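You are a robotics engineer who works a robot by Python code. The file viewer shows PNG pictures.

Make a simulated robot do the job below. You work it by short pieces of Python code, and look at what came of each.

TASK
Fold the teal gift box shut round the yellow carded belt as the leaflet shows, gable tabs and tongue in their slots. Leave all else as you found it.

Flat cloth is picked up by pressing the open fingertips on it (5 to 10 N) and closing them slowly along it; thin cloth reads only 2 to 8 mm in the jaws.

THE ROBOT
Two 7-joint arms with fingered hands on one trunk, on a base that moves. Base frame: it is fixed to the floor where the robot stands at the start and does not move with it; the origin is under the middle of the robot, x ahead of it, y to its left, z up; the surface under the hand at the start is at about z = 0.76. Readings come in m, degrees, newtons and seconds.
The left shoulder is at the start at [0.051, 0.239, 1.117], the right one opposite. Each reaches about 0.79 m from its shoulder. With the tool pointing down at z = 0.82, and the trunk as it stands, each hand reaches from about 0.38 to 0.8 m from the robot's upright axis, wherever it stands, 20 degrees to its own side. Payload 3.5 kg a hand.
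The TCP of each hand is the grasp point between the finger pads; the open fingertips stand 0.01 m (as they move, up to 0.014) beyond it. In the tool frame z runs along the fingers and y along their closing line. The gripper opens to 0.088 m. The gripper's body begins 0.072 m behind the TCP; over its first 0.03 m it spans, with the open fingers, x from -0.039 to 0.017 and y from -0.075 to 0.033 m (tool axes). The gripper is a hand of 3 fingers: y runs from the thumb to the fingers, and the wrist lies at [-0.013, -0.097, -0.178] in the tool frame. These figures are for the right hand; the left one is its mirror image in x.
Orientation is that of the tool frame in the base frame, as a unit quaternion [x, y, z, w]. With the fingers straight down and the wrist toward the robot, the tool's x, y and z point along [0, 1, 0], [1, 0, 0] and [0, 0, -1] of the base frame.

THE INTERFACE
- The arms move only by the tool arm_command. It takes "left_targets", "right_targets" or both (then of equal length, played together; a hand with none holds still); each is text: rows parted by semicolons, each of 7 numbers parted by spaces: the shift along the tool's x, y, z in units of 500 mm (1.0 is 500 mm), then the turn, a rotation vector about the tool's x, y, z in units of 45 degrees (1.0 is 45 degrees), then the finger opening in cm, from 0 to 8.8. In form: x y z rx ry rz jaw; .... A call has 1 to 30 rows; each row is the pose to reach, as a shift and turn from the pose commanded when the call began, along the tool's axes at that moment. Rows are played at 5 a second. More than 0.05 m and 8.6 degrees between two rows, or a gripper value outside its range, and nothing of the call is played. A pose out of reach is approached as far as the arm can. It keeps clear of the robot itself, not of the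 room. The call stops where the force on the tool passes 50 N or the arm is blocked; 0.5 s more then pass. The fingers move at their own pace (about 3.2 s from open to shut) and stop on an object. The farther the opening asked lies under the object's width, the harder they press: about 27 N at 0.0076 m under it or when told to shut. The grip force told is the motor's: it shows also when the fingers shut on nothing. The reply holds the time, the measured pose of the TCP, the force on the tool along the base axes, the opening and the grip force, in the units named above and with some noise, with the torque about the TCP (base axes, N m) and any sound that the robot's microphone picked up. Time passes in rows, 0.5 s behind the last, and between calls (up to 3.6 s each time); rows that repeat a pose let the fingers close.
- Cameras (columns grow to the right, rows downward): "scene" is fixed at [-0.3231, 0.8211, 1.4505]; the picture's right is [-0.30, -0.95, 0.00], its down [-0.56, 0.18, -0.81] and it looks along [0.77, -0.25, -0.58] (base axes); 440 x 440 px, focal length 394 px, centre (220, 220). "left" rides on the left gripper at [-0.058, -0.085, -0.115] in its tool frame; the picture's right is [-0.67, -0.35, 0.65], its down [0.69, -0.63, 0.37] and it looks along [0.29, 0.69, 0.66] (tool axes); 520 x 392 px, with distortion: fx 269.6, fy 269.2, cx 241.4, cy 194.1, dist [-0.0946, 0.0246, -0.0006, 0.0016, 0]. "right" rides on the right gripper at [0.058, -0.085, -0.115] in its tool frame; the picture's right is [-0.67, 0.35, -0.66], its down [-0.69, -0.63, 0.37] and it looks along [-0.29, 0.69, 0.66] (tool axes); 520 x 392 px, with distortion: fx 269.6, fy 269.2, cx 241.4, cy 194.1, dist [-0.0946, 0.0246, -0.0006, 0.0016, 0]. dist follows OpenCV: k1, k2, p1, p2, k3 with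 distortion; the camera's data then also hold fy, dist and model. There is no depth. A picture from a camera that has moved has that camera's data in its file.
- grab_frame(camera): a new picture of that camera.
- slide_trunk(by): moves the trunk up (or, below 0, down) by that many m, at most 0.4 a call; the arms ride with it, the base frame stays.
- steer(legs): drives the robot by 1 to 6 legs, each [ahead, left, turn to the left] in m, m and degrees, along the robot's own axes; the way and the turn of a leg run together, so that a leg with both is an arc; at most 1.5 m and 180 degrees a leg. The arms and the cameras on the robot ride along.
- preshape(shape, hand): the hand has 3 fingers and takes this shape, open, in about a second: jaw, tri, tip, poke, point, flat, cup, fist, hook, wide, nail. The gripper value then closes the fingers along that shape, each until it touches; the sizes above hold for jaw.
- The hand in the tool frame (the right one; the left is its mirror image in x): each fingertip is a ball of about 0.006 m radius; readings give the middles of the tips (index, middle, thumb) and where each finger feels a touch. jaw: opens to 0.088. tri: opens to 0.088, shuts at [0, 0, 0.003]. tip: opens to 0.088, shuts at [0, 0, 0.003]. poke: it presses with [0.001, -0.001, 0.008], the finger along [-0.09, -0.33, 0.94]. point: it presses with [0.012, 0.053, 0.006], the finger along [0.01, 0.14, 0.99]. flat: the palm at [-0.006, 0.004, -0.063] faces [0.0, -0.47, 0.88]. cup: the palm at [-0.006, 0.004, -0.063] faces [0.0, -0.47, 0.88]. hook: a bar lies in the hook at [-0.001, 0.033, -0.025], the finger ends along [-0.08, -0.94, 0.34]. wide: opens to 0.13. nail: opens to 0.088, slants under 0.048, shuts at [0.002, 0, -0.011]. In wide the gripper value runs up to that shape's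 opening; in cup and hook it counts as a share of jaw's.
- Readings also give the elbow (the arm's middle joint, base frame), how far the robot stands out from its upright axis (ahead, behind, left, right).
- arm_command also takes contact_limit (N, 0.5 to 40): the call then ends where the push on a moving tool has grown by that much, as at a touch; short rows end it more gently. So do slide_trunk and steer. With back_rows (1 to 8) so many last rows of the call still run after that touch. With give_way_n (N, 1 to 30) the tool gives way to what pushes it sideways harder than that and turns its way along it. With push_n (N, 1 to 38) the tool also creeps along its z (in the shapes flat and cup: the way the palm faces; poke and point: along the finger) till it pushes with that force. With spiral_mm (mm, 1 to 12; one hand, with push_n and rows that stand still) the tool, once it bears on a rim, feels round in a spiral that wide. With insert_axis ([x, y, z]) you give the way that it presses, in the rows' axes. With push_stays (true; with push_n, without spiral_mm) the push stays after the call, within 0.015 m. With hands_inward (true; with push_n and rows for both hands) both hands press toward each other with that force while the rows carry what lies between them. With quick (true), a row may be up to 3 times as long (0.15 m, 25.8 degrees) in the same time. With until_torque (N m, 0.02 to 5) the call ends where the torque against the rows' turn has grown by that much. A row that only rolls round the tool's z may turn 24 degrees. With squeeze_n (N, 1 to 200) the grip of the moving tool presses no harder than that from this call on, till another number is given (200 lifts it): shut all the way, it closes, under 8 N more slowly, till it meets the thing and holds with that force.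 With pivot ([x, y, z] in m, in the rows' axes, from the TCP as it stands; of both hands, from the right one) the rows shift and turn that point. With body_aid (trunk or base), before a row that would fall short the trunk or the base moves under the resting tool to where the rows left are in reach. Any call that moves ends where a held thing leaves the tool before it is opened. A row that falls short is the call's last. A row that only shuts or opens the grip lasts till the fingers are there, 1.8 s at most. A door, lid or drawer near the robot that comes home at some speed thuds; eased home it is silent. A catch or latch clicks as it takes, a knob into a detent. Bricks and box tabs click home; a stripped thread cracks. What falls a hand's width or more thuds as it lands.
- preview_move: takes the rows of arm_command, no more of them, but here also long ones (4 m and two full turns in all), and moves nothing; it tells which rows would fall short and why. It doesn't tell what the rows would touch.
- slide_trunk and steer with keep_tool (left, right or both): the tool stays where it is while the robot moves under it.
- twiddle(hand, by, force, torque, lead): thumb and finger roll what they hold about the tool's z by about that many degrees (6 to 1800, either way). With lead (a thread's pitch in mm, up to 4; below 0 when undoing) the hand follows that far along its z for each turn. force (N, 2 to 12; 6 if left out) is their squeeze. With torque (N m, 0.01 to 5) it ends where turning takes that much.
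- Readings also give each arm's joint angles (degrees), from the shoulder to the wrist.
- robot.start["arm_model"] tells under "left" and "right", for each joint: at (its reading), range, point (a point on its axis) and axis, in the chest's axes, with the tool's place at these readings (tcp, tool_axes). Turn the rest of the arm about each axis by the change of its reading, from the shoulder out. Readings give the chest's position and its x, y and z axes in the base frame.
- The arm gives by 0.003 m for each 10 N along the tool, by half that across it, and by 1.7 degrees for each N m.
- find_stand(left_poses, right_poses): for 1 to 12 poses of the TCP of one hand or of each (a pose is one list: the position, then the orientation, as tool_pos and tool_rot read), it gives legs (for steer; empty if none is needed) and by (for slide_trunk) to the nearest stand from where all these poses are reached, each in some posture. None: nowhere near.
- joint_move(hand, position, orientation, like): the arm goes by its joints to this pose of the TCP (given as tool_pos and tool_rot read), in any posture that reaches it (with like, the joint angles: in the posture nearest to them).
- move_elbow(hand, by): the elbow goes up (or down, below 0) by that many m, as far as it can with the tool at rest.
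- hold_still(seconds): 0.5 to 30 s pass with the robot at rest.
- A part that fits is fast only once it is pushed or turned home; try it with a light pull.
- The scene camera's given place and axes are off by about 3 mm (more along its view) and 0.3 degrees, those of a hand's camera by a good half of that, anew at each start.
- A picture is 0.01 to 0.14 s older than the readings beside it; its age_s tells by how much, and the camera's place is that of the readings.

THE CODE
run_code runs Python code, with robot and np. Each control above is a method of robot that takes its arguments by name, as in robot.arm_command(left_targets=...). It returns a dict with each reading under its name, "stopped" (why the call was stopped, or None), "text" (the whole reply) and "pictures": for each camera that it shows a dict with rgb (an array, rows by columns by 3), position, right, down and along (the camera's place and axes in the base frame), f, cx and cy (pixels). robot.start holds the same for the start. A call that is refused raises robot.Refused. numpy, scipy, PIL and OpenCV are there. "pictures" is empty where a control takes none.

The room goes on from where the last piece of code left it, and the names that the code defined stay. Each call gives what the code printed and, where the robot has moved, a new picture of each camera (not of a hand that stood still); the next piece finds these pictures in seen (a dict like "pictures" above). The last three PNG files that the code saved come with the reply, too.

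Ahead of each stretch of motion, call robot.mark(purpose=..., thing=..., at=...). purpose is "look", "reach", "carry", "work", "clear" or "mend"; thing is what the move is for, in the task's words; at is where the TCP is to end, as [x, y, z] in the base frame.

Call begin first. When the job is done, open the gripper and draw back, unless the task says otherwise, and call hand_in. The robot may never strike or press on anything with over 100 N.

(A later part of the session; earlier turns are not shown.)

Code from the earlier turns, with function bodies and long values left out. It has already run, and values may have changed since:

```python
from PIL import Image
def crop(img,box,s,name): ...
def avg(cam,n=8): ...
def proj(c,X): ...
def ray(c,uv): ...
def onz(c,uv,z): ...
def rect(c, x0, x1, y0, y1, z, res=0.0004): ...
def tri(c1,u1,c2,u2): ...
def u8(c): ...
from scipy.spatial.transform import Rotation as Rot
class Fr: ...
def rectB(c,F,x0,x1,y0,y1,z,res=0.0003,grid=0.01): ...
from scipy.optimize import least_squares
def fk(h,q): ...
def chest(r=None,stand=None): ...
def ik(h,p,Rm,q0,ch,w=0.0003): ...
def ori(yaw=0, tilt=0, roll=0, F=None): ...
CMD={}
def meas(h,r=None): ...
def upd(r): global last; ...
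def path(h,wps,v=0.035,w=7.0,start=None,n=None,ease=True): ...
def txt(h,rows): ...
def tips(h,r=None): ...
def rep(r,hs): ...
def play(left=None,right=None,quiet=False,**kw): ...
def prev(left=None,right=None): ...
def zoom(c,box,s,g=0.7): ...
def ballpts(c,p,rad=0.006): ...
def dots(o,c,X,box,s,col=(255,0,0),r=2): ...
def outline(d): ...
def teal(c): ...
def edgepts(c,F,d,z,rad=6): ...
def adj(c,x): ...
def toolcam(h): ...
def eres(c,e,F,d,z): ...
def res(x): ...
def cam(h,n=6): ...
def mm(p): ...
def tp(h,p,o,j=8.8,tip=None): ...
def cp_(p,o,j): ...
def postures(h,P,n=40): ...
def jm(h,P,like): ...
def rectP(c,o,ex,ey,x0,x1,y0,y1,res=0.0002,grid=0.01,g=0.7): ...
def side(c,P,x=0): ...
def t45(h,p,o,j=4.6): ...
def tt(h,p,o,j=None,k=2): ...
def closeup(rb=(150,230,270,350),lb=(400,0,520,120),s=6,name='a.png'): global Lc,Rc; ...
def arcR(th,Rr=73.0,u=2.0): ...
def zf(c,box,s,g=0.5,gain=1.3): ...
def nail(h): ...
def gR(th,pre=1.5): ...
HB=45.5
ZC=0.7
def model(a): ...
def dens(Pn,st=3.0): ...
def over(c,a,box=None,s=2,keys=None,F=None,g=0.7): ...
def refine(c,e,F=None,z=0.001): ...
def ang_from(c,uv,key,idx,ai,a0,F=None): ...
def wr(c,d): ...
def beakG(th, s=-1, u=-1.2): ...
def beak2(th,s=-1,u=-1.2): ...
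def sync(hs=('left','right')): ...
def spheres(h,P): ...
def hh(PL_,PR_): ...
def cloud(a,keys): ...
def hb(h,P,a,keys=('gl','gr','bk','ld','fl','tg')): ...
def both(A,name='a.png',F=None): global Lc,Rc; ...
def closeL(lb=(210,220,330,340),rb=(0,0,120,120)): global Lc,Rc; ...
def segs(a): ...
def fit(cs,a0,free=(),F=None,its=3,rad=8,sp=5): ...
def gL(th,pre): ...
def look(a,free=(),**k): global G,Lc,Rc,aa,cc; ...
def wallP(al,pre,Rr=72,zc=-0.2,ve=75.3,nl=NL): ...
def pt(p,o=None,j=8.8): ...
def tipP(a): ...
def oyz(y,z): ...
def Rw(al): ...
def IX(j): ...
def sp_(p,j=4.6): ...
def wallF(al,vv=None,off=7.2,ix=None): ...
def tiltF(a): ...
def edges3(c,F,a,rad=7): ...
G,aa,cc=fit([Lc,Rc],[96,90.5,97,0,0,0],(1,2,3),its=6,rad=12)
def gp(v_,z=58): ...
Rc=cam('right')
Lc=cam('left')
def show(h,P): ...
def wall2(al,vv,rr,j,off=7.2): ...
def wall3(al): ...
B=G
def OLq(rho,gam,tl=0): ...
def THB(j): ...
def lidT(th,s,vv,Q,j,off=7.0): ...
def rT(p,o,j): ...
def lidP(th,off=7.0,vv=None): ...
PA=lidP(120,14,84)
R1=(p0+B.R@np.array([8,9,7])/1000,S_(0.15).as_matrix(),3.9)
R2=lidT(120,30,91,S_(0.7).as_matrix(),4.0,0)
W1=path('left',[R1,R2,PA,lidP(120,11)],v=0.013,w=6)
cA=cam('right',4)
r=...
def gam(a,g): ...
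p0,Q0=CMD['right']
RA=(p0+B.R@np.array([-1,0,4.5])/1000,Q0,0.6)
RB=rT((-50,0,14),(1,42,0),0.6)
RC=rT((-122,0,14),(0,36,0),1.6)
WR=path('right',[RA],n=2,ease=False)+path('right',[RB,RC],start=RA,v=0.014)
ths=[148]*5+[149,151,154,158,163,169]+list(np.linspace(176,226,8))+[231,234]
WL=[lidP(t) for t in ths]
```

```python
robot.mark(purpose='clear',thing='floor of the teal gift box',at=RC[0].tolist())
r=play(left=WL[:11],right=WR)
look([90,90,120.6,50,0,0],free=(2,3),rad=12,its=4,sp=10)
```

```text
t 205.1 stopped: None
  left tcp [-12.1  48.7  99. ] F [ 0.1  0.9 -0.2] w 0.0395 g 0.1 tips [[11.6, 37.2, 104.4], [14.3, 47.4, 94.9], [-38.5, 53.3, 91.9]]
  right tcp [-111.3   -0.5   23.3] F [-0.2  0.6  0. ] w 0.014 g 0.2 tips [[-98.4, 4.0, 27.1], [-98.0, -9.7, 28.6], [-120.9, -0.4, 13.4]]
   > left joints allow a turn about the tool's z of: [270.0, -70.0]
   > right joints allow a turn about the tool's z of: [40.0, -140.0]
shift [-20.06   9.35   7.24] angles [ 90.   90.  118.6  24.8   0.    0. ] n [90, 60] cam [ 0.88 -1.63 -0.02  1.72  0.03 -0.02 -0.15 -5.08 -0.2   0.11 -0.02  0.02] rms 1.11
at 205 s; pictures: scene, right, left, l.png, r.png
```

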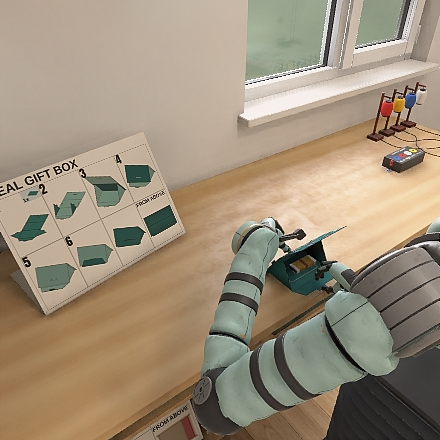

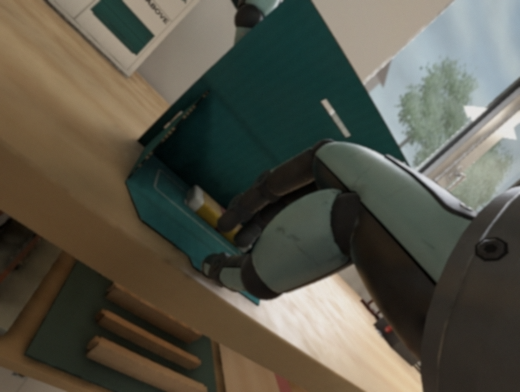

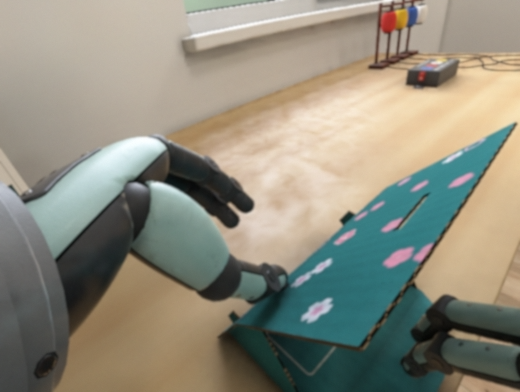

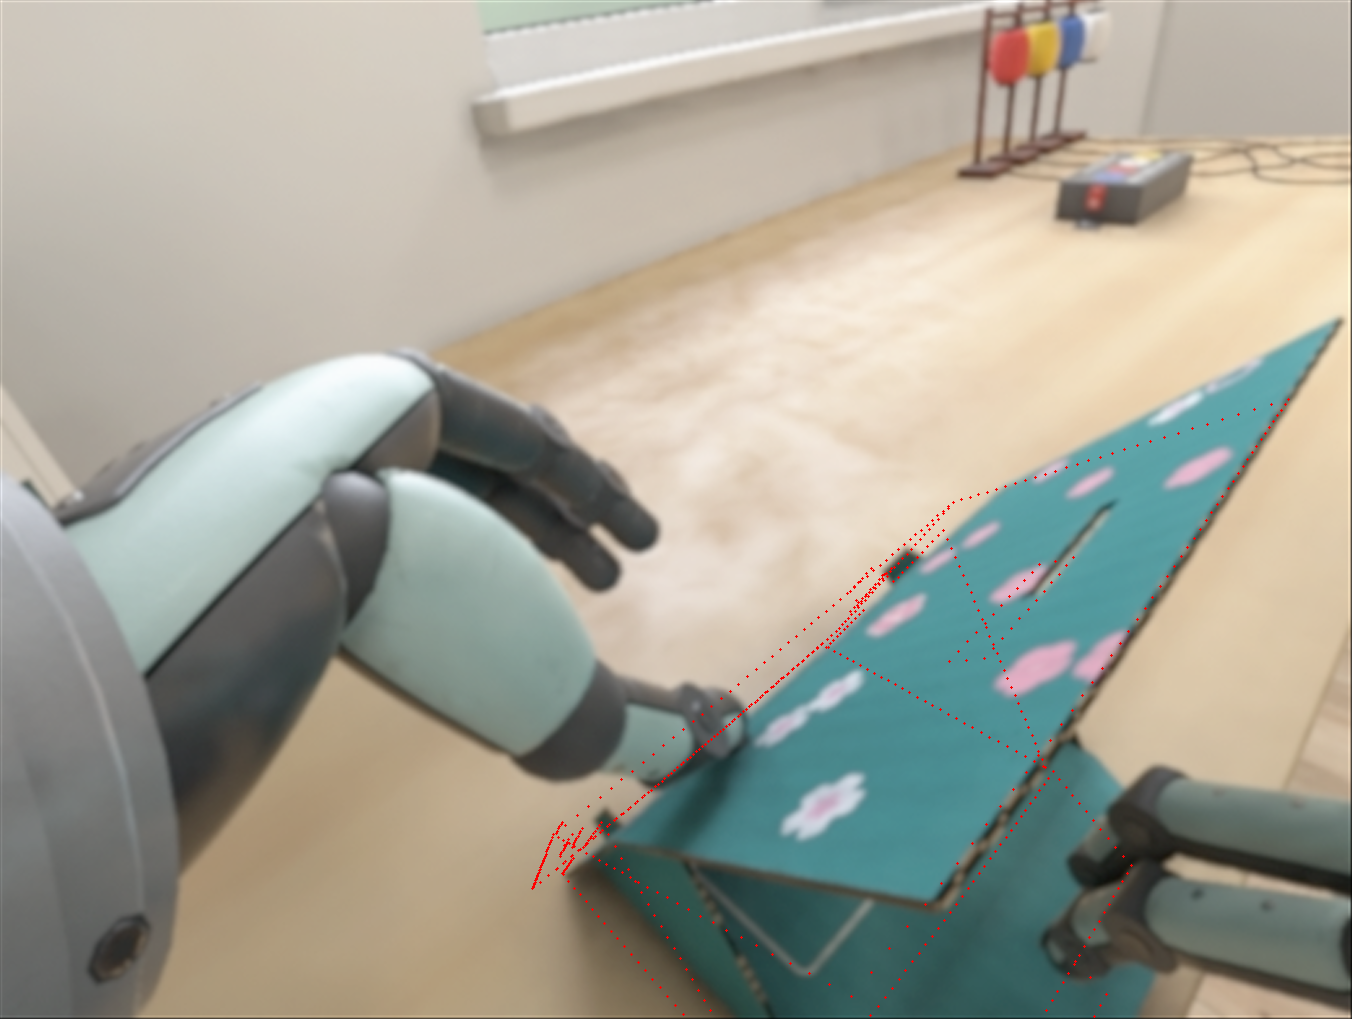

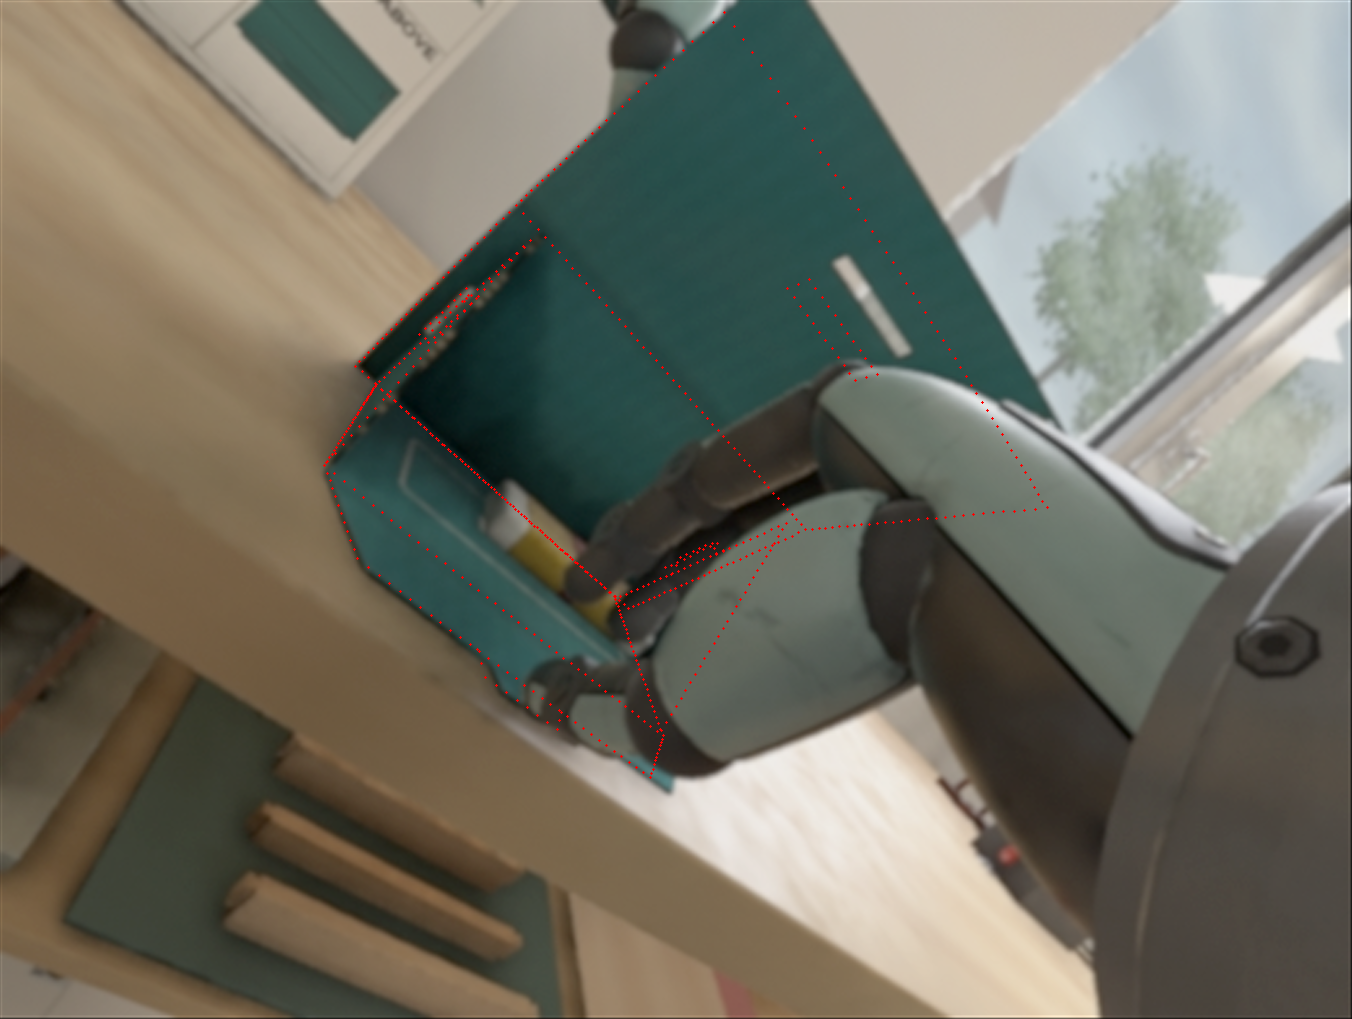

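```python
def pfit(obs,a0,free=(),F=None):
    F=F or B; a=np.array(a0,float); free=list(free)
    def un(x):
        aa=a.copy(); aa[free]=x[3:]; o=F.w([x[0]/1000,x[1]/1000,0]); return Fr(o[0],o[1],F.deg+x[2]),aa
    def f(x):
        G,aa=un(x); M=model(aa); return np.concatenate([proj(c,G.w(M[k][i]/1000))-np.array(uv)/2.6 for c,k,i,uv in obs])
    s=least_squares(f,np.r_[0,0,0,a[free]]); print(s.x.round(1),s.fun.round(1)); return un(s.x)
G0,a0=pfit([(Lc,'ld',2,(945,908)),(Lc,'ld',1,(1342,320)),(Lc,'bk',2,(605,845)),(Lc,'bk',3,(567,872)),(Rc,'bk',3,(357,366)),(Rc,'fl',3,(325,466)),(Rc,'fl',2,(366,568)),(Rc,'fl',1,(670,793))],[90,90,120.6,25,0,0],(3,))
look(a0,free=(2,3),F=G0)
print(G.deg,G.w(np.zeros(3)),(G.l(tips('left'))*1000).round(1),(G.l(tips('right'))*1000).round(1))
```

```text
[-30.2   4.3   7.8  13.4] [-1.6  0.8 -0.9  1.5  4.8 -1.6 -0.4  1.7 -0.3 -1.3  0.9  1.4 -0.8  0.8 -0.6 -0.1]
shift [-0.22  0.54 -0.46] angles [ 90.   90.  121.2  12.3   0.    0. ] n [135, 94] cam [ 0.82  2.39  0.62  0.12  0.01 -0.   -0.44 -0.18  0.25  0.03 -0.02  0.01] rms 0.41
18.413931855623023 [0.3198 0.4098 0.76  ] [[ 45.9  26.8 104.4]
 [ 49.9  36.5  94.9]
 [ -1.7  49.1  91.9]] [[-67.4   7.8  27.1]
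 [-68.8  -5.8  28.6]
 [-90.3   6.3  13.4]]
at 205 s; pictures: l.png, r.png
```

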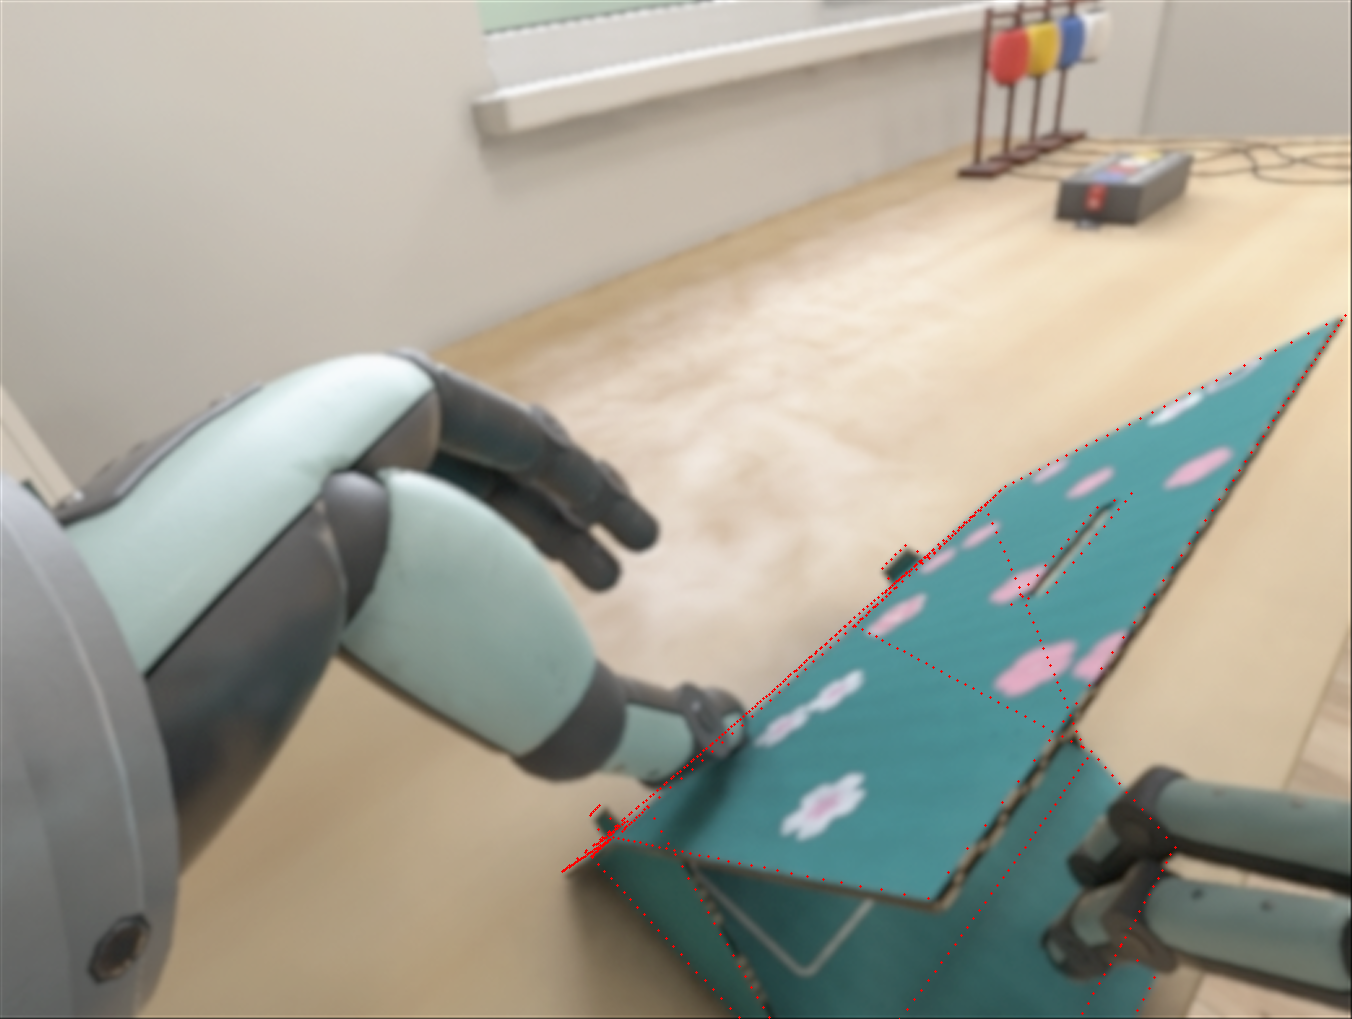

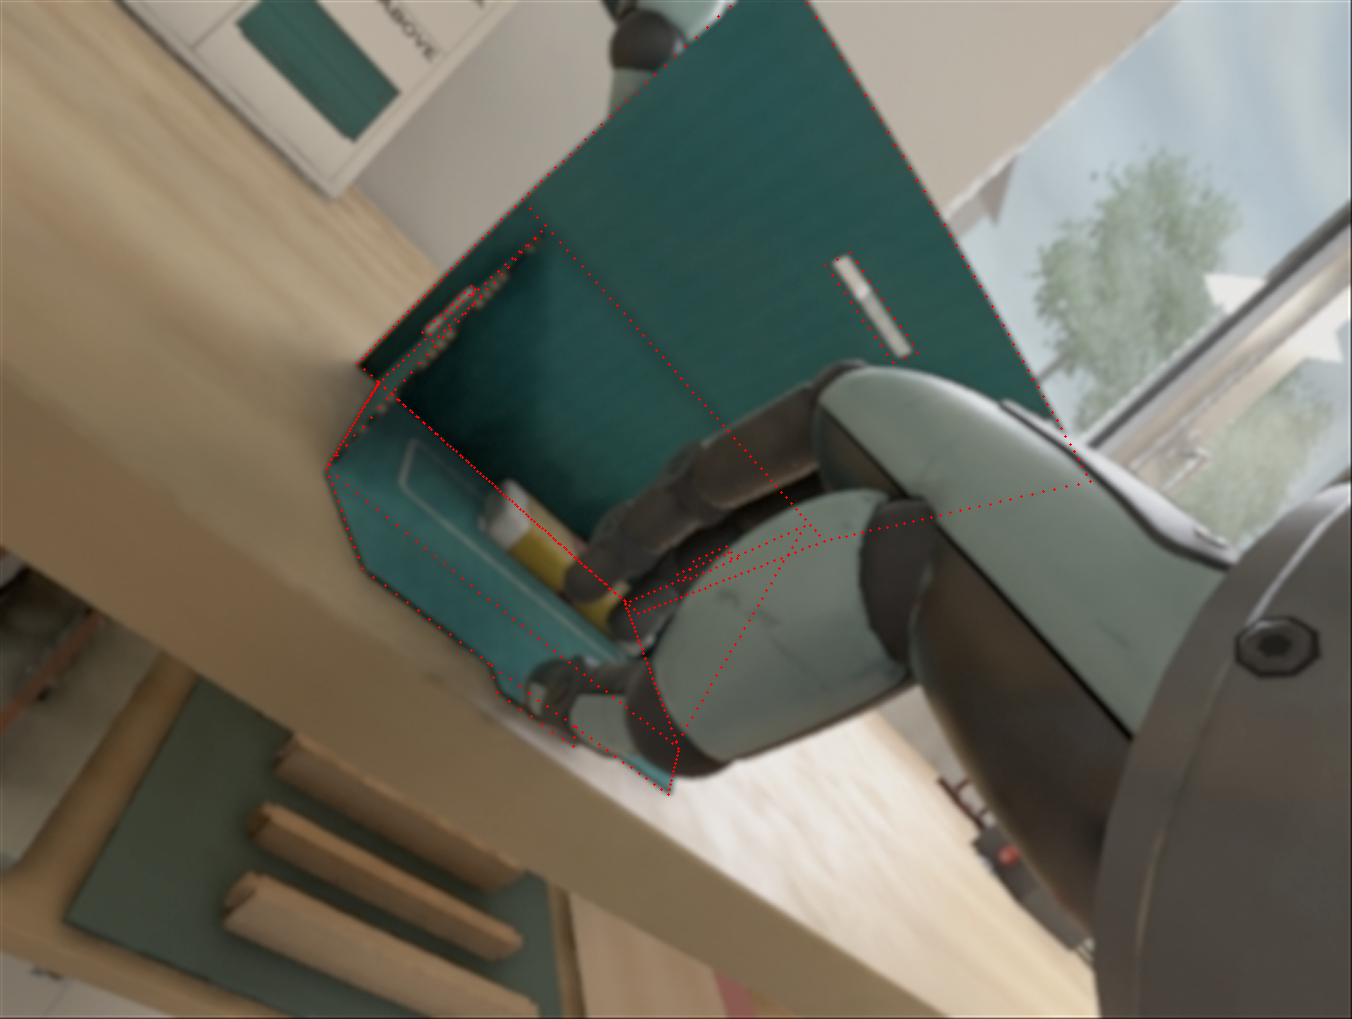

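```python
B=G
for tl in (40,45,50):
    P=rT((-69,8,9),(-4,tl,0),0.4)
    print(tl,robot.preview_move(right_targets=txt('right',[P]))['text'].split('\n')[0],[ (t,hb('right',P,[90,90,120.6,t-120.6,0,0],keys=('ld',))['ld'][0]) for t in (165,170,175,180,185,190)])
    s,rs=spheres('right',P); print('   low',[(i,round(s[i,0],3),round((s[i,2]-rs[i]-0.76)*1000)) for i in range(len(s)) if s[i,2]-rs[i]<0.78 and i>7])
def lidP(th,off=7.5,vv=None):
    k=np.clip((th-135)/45,0,1); k2=np.clip((th-135)/40,0,1)
    return lidT(th,48-13*(th-130)/110,(60-6*k2) if vv is None else vv,OLq(50-15*k,25-10*k),4.0+0.2*np.clip((th-170)/40,0,1),off)
for th in (133,140,150,160,170,180,200,220,235,240):
    P=lidP(th); a=[90,90,120.3,th-120.3,0,0]; s,rs=spheres('left',P); X=cloud(a,('ld',))['ld']
    D=(np.linalg.norm(s[:,None]-X[None],axis=2).min(1)-rs)*1000
    print(th,hb('left',P,a,keys=('gl','bk')),D[[0,1,2,4,5,7,9,11,48,49,51]].round(0))
for p,o,j in [((-122,0,14),(0,40,0),1),((-100,0,14),(0,33,0),1),((-81.5,0,7.3),(0,0,0),0.4),((-90,0,10),(0,45,0),2),((-60,0,20),(0,55,0),1),((-40,0,25),(0,60,0),1)]:
    P=rT(p,o,j); print(p,o,robot.preview_move(right_targets=txt('right',[P]))['text'].split('\n')[0])
print(onz(Rc,(0,385/2.6),0.76),onz(Rc,(500/2.6,722/2.6),0.76),onz(Rc,(900/2.6,935/2.6),0.76))
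```

```text
40 every row is in reach [(165, 5), (170, -3), (175, -9), (180, -7), (185, -6), (190, -5)]
   low [(12, np.float64(0.263), 12), (13, np.float64(0.262), 19), (30, np.float64(0.266), 12), (31, np.float64(0.266), 19)]
45 every row is in reach [(165, 9), (170, 1), (175, -4), (180, -5), (185, -6), (190, -5)]
   low [(8, np.float64(0.207), 17), (12, np.float64(0.262), 13), (13, np.float64(0.261), 20), (30, np.float64(0.265), 13), (31, np.float64(0.265), 20), (50, np.float64(0.071), 19), (51, np.float64(0.096), 15)]
50 every row is in reach [(165, 14), (170, 7), (175, 2), (180, -3), (185, -5), (190, -5)]
   low [(8, np.float64(0.206), 13), (9, np.float64(0.199), 18), (12, np.float64(0.261), 14), (30, np.float64(0.264), 14), (48, np.float64(0.129), 11), (49, np.float64(0.097), 7), (50, np.float64(0.066), 2), (51, np.float64(0.094), 2), (55, np.float64(0.092), 16)]
133 {'gl': (44, 0), 'bk': (42, 0), 'tab': (112, 0)} [ 1.  2.  2.  5.  9. 20. 26. 41. 65. 86. 87.]
140 {'gl': (43, 0), 'bk': (41, 0), 'tab': (108, 0)} [ 1.  2.  3.  6. 11. 22. 28. 44. 66. 86. 88.]
150 {'gl': (39, 30), 'bk': (33, 30), 'tab': (102, 0)} [ 1.  3.  5.  9. 14. 25. 32. 48. 67. 87. 91.]
160 {'gl': (30, 30), 'bk': (24, 30), 'tab': (95, 0)} [ 1.  4.  8. 12. 17. 29. 35. 52. 70. 89. 97.]
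170 {'gl': (23, 30), 'bk': (15, 30), 'tab': (87, 0)} [  1.   6.   9.  15.  21.  32.  39.  55.  75.  94. 104.]
180 {'gl': (17, 30), 'bk': (8, 30), 'tab': (80, 0)} [  1.   6.  11.  17.  23.  36.  42.  57.  80. 100. 113.]
200 {'gl': (13, 30), 'bk': (4, 30), 'tab': (66, 0)} [  1.   7.  12.  18.  24.  36.  41.  53.  83. 107. 128.]
220 {'gl': (14, 30), 'bk': (4, 30), 'tab': (54, 0)} [  1.   6.  12.  17.  22.  32.  34.  42.  77. 102. 129.]
235 {'gl': (10, 0), 'bk': (6, 30), 'tab': (47, 0)} [  1.   6.  10.  14.  18.  26.  26.  33.  69.  95. 120.]
240 {'gl': (8, 0), 'bk': (8, 30), 'tab': (46, 0)} [  1.   5.  10.  13.  17.  24.  23.  31.  67.  93. 117.]
(-122, 0, 14) (0, 40, 0) every row is in reach
(-100, 0, 14) (0, 33, 0) every row is in reach
(-81.5, 0, 7.3) (0, 0, 0) every row is in reach
(-90, 0, 10) (0, 45, 0) every row is in reach
(-60, 0, 20) (0, 55, 0) every row is in reach
(-40, 0, 25) (0, 60, 0) every row is in reach
[[0.1913 0.4843 0.76  ]] [[0.2298 0.3903 0.76  ]] [[0.3265 0.203  0.76  ]]
at 205 s; pictures: scene
```

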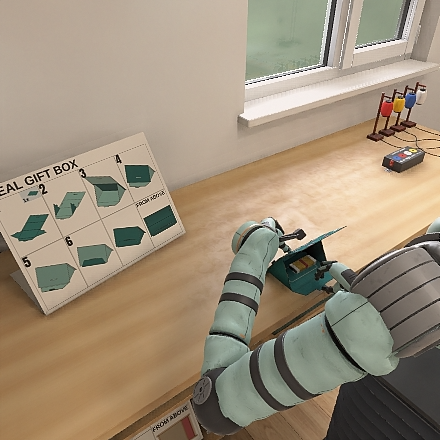

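```python
OH=(-4,48,0)
WR=path('right',[rT((-77,4,11),OH,0.6)],v=0.01,w=4)
WL=path('left',[lidP(133,12)],v=0.012,w=5)
print([hb('left',P,[90,90,121,12.5,0,0],keys=('ld',))['ld'][0] for P in WL])
robot.mark(purpose='mend',thing='teal gift box, held by its front flap',at=WR[-1][0].tolist())
r=play(left=WL,right=WR)
r=play(right=[rT((-77,4,z),OH,0.6) for z in (9.5,8.5,7.7,7,6.3,5.6,5,4.5)],contact_limit=8)
look([90,90,121,12.5,0,0],free=(2,3))
```

```text
[4, 5, 6, 6, 7, 7]
t 206.7 stopped: None
  left tcp [ -0.6  53.4 129.8] F [0.1 0.4 0.2] w 0.0395 g 0.1 tips [[21.0, 40.8, 139.6], [25.7, 48.8, 128.9], [-25.6, 59.0, 119.2]]
  right tcp [-71.3   4.2  19.2] F [-0.9 -0.3 -0.7] w 0.0085 g 10.2 tips [[-65.5, 8.6, 22.7], [-63.1, -5.6, 23.9], [-75.4, 5.6, 13.3]]
   > left joints allow a turn about the tool's z of: [10.0, -70.0]
   > right joints allow a turn about the tool's z of: [50.0, -140.0]
t 208.8 stopped: None
  right tcp [-73.9   3.8  15.3] F [-0.3  0.5  5.4] w 0.0072 g 0.2 tips [[-65.5, 8.2, 20.2], [-65.8, -6.0, 19.9], [-77.9, 4.5, 9.1]]
   > right_touch: [-, -, [0.0029, -0.0105, 0.0077]]
   > right joints allow a turn about the tool's z of: [50.0, -140.0]
shift [ 2.76 -0.28  0.49] angles [ 90.   90.  123.5   8.6   0.    0. ] n [118, 115] cam [ 0.51  0.52 -0.05 -0.8   0.07 -0.   -0.28 -0.18  0.24  0.   -0.05  0.13] rms 0.52
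at 209 s; pictures: scene, right, left, l.png, r.png
```

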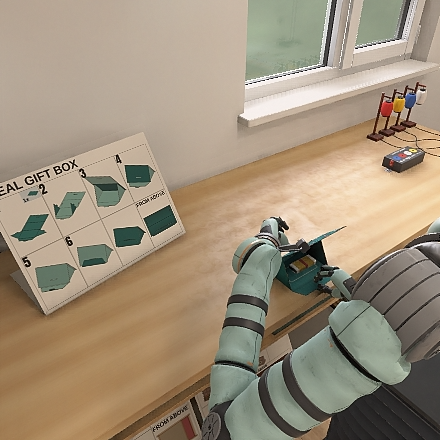

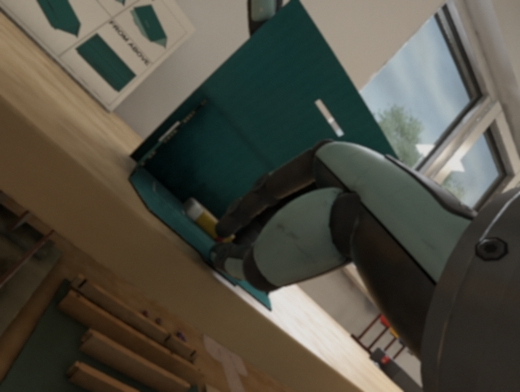

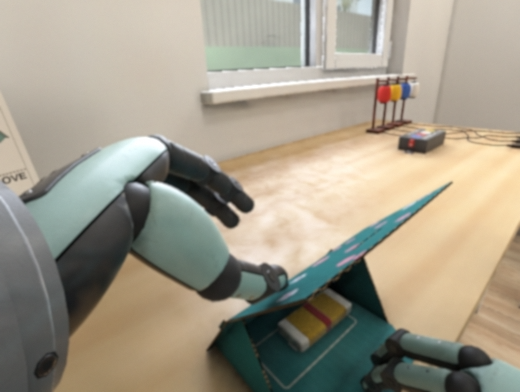

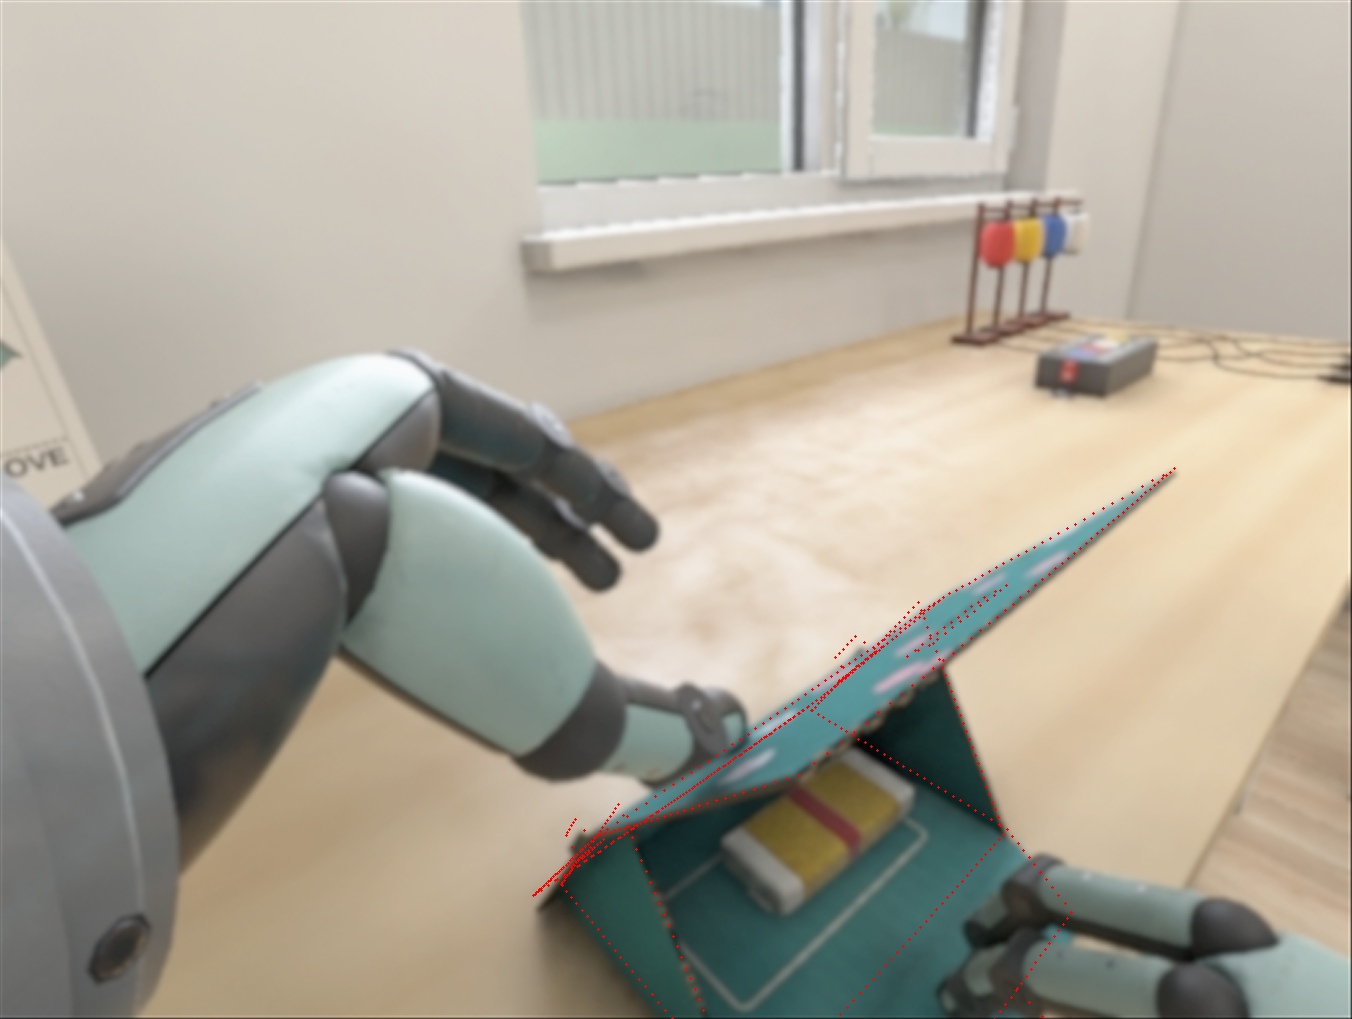

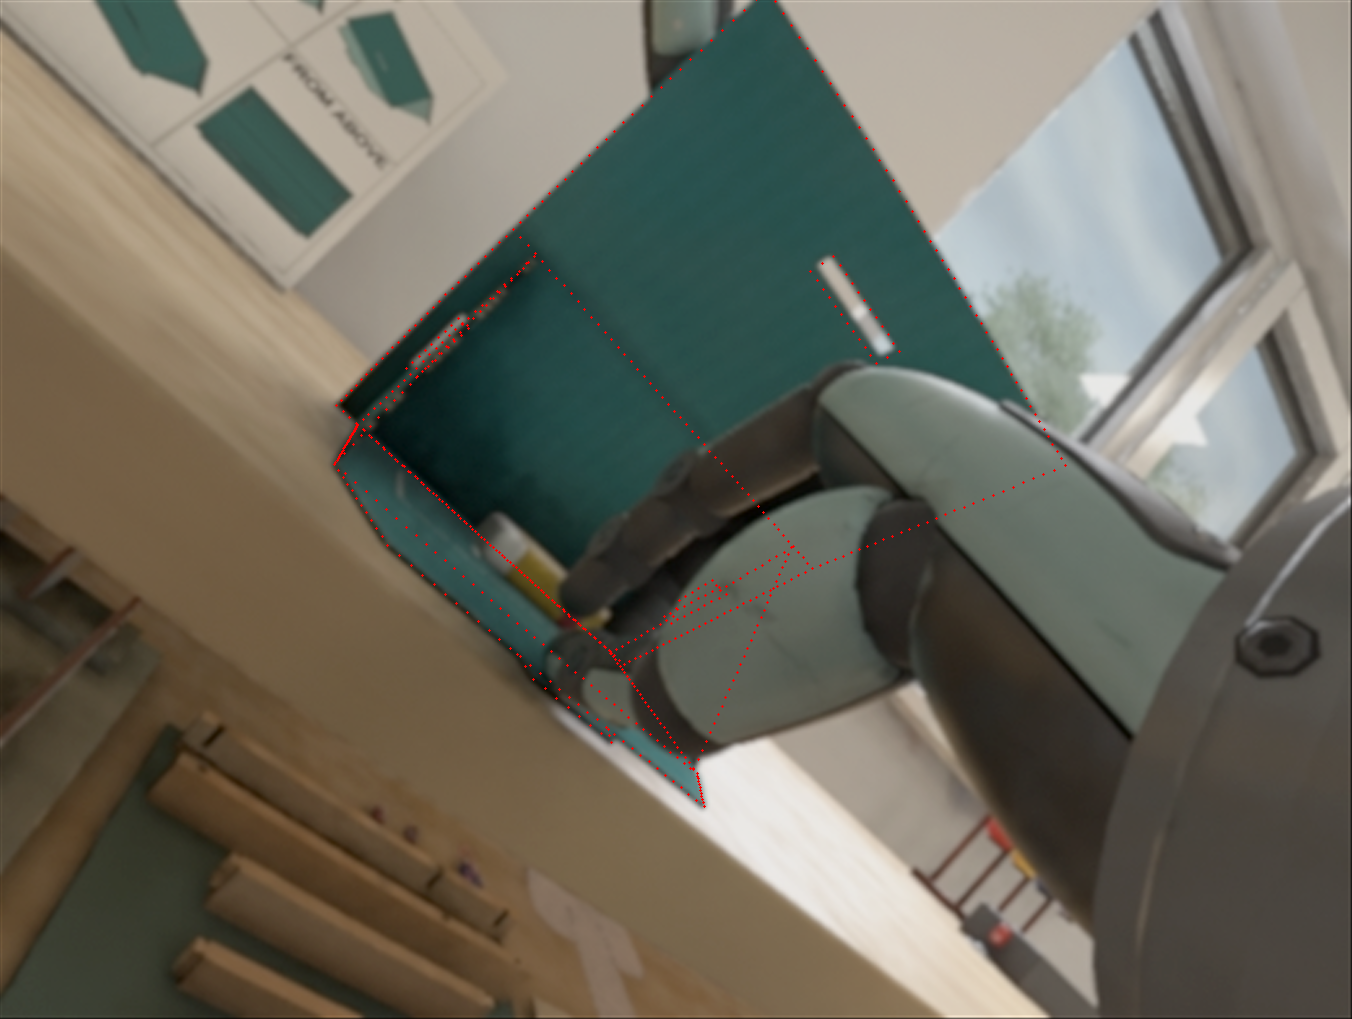

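```python
WL=[lidP(133,10),lidP(133,8)]+[lidP(t) for t in (137,143,150,157,163,168,171)]
robot.mark(purpose='work',thing='lid of the teal gift box',at=WL[-1][0].tolist())
r=play(left=WL,right=[rT((-77,4,3.8),OH,0.6),rT((-77,4,3.0),OH,0.6)])
look([90,90,121,51,0,0],free=(3,),rad=12,its=4)
```

```text
t 211.1 stopped: None
  left tcp [-17.5  49.1  97.5] F [-0.2  0.7  1.1] w 0.039 g 0.1 tips [[6.1, 37.3, 102.6], [8.9, 47.8, 93.5], [-43.4, 53.6, 89.4]]
  right tcp [-72.8   3.9  14.8] F [ 2.  -0.4 12.7] w 0.0073 g 0.1 tips [[-64.5, 8.2, 19.7], [-64.7, -6.0, 19.5], [-76.6, 4.5, 7.4]]
   > left_touch: [-, -, [0.0048, -0.0289, 0.0099]]
   > right_touch: [-, -, [0.0033, -0.0119, 0.009]]
   > left joints allow a turn about the tool's z of: [30.0, -60.0]
   > right joints allow a turn about the tool's z of: [50.0, -140.0]
shift [-7.05  2.47  1.  ] angles [ 90.   90.  121.   59.6   0.    0. ] n [120, 36] cam [-0.09 -0.05  1.   -1.64  0.14 -0.43 -0.67  0.86 -0.59 -0.05 -0.03  0.01] rms 1.08
at 211 s; pictures: scene, left, l.png, r.png
```

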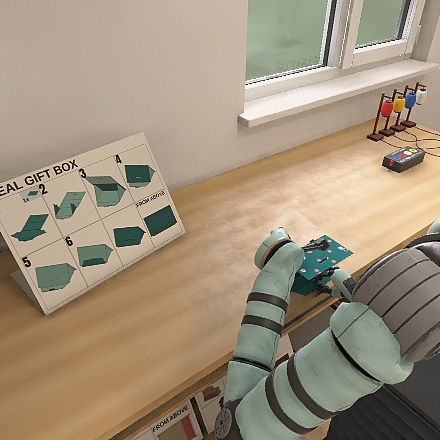

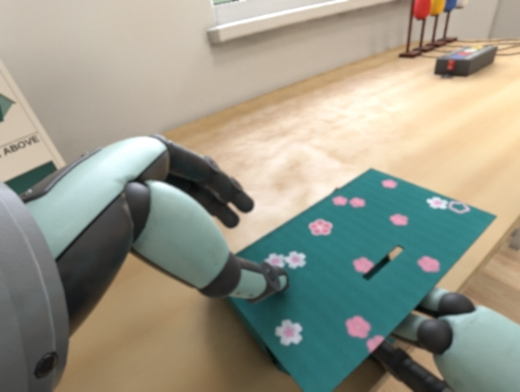

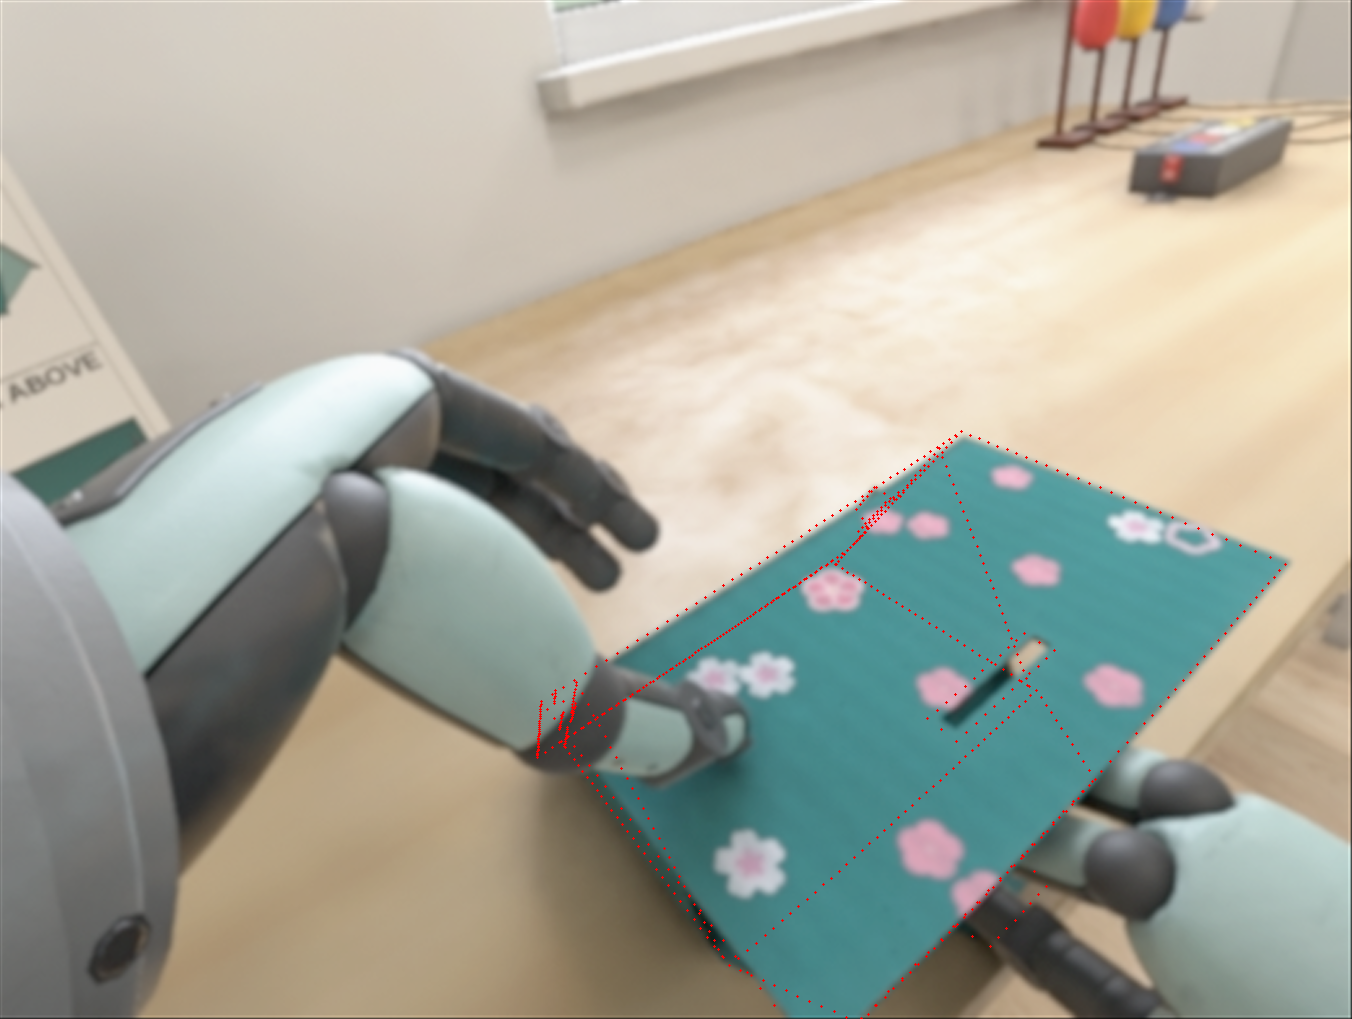

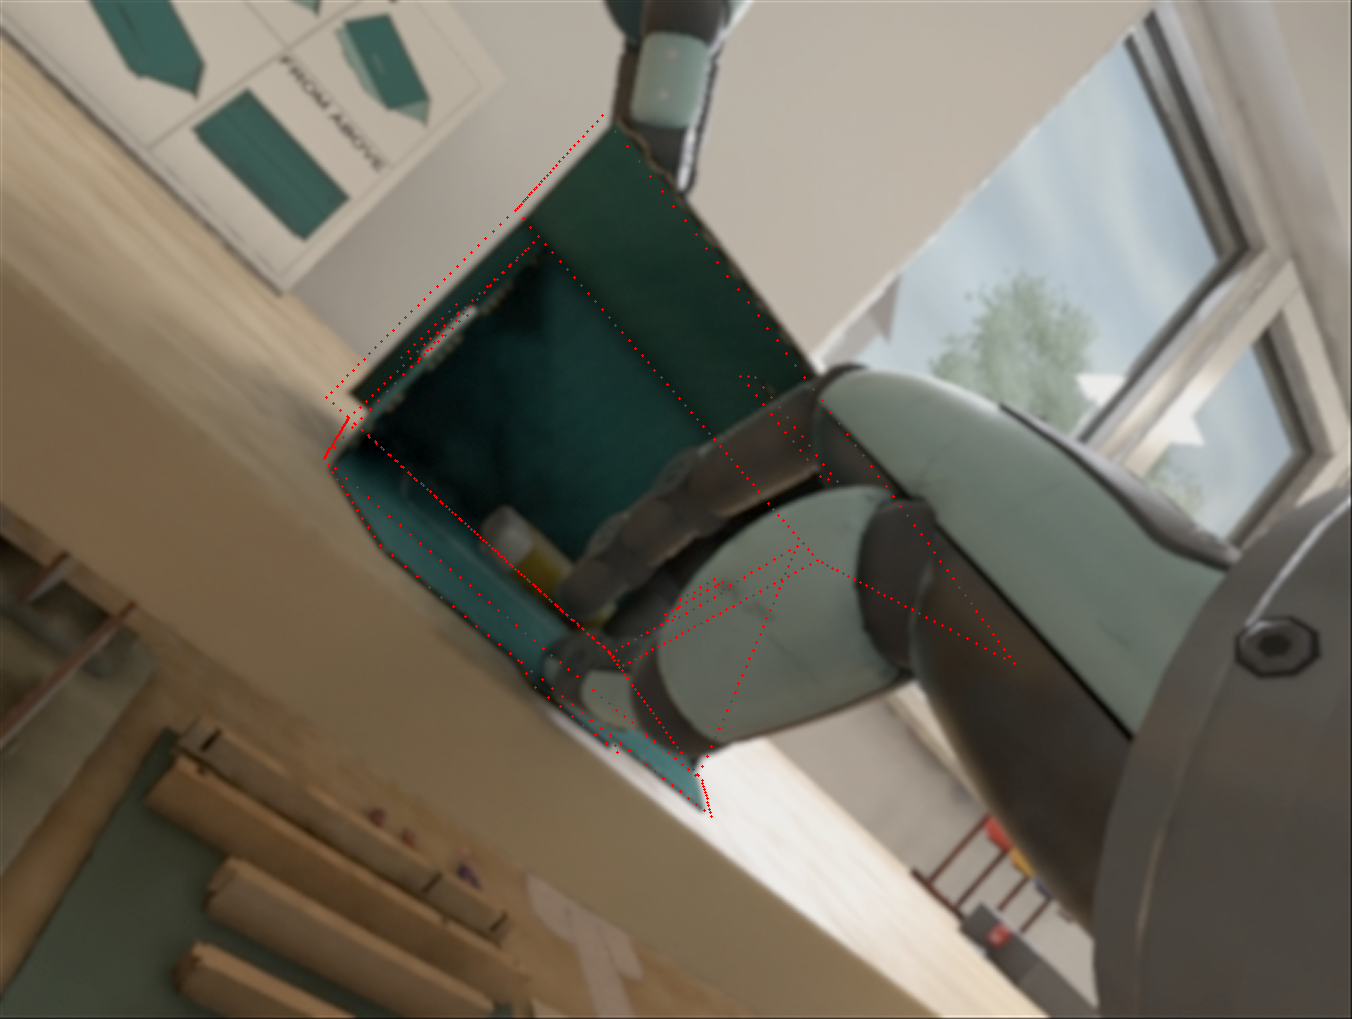

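```python
class F6:
    def __init__(s,o,R): s.o=np.array(o); s.R=R; s.deg=np.degrees(np.arctan2(R[1,0],R[0,0]))
    def w(s,p): return s.o+np.asarray(p)@s.R.T
    def l(s,p): return (np.asarray(p)-s.o)@s.R
def tipF(F,t):
    # t>0: backward about rear edge; t<0: forward about the flap's hinge
    pv=np.array([HB if t>0 else -HB,0,ZC])/1000; Ry=Rot.from_euler('y',t,degrees=True).as_matrix()
    return F6(F.w(pv-Ry@pv),F.R@Ry)
def pfit2(obs,a0,free=(),F=None,t0=-4):
    F=F or B; a=np.array(a0,float); free=list(free)
    def un(x):
        aa=a.copy(); aa[free]=x[4:]; o=F.w([x[0]/1000,x[1]/1000,0])
        if x[3]<0 and 4 not in free: aa[4]=-x[3]
        return tipF(Fr(o[0],o[1],F.deg+x[2]),x[3]),aa
    def f(x):
        G,aa=un(x); M=model(aa); return np.concatenate([proj(c,G.w(M[k][i]/1000))-np.array(uv)/2.6 for c,k,i,uv in obs])
    s=least_squares(f,np.r_[0,0,0,t0,a[free]]); print(s.x.round(1),s.fun.round(1)); return un(s.x)
G1,a1=pfit2([(Lc,'ld',1,(1288,562)),(Lc,'bk',1,(963,436)),(Rc,'bk',3,(351,392)),(Rc,'bk',2,(526,220)),(Rc,'ld',2,(620,124)),(Rc,'fl',3,(330,467)),(Rc,'fl',2,(381,547)),(Rc,'fl',1,(703,810))],[90,90,120.6,47,0,0],(3,))
Image.fromarray(over(Lc,a1,None,2.6,F=G1)).save('l.png');Image.fromarray(over(Rc,a1,None,2.6,F=G1)).save('r.png')
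```

```text
[ 0.2 -0.8  0.2 -4.1 55.8] [ 0.4 -1.1  0.6 -0.9 -1.2  0.4  0.4 -1.5 -1.6 -0.6  0.9 -0.4  1.7  0.1  0.1 -0. ]
at 211 s; pictures: l.png, r.png
```

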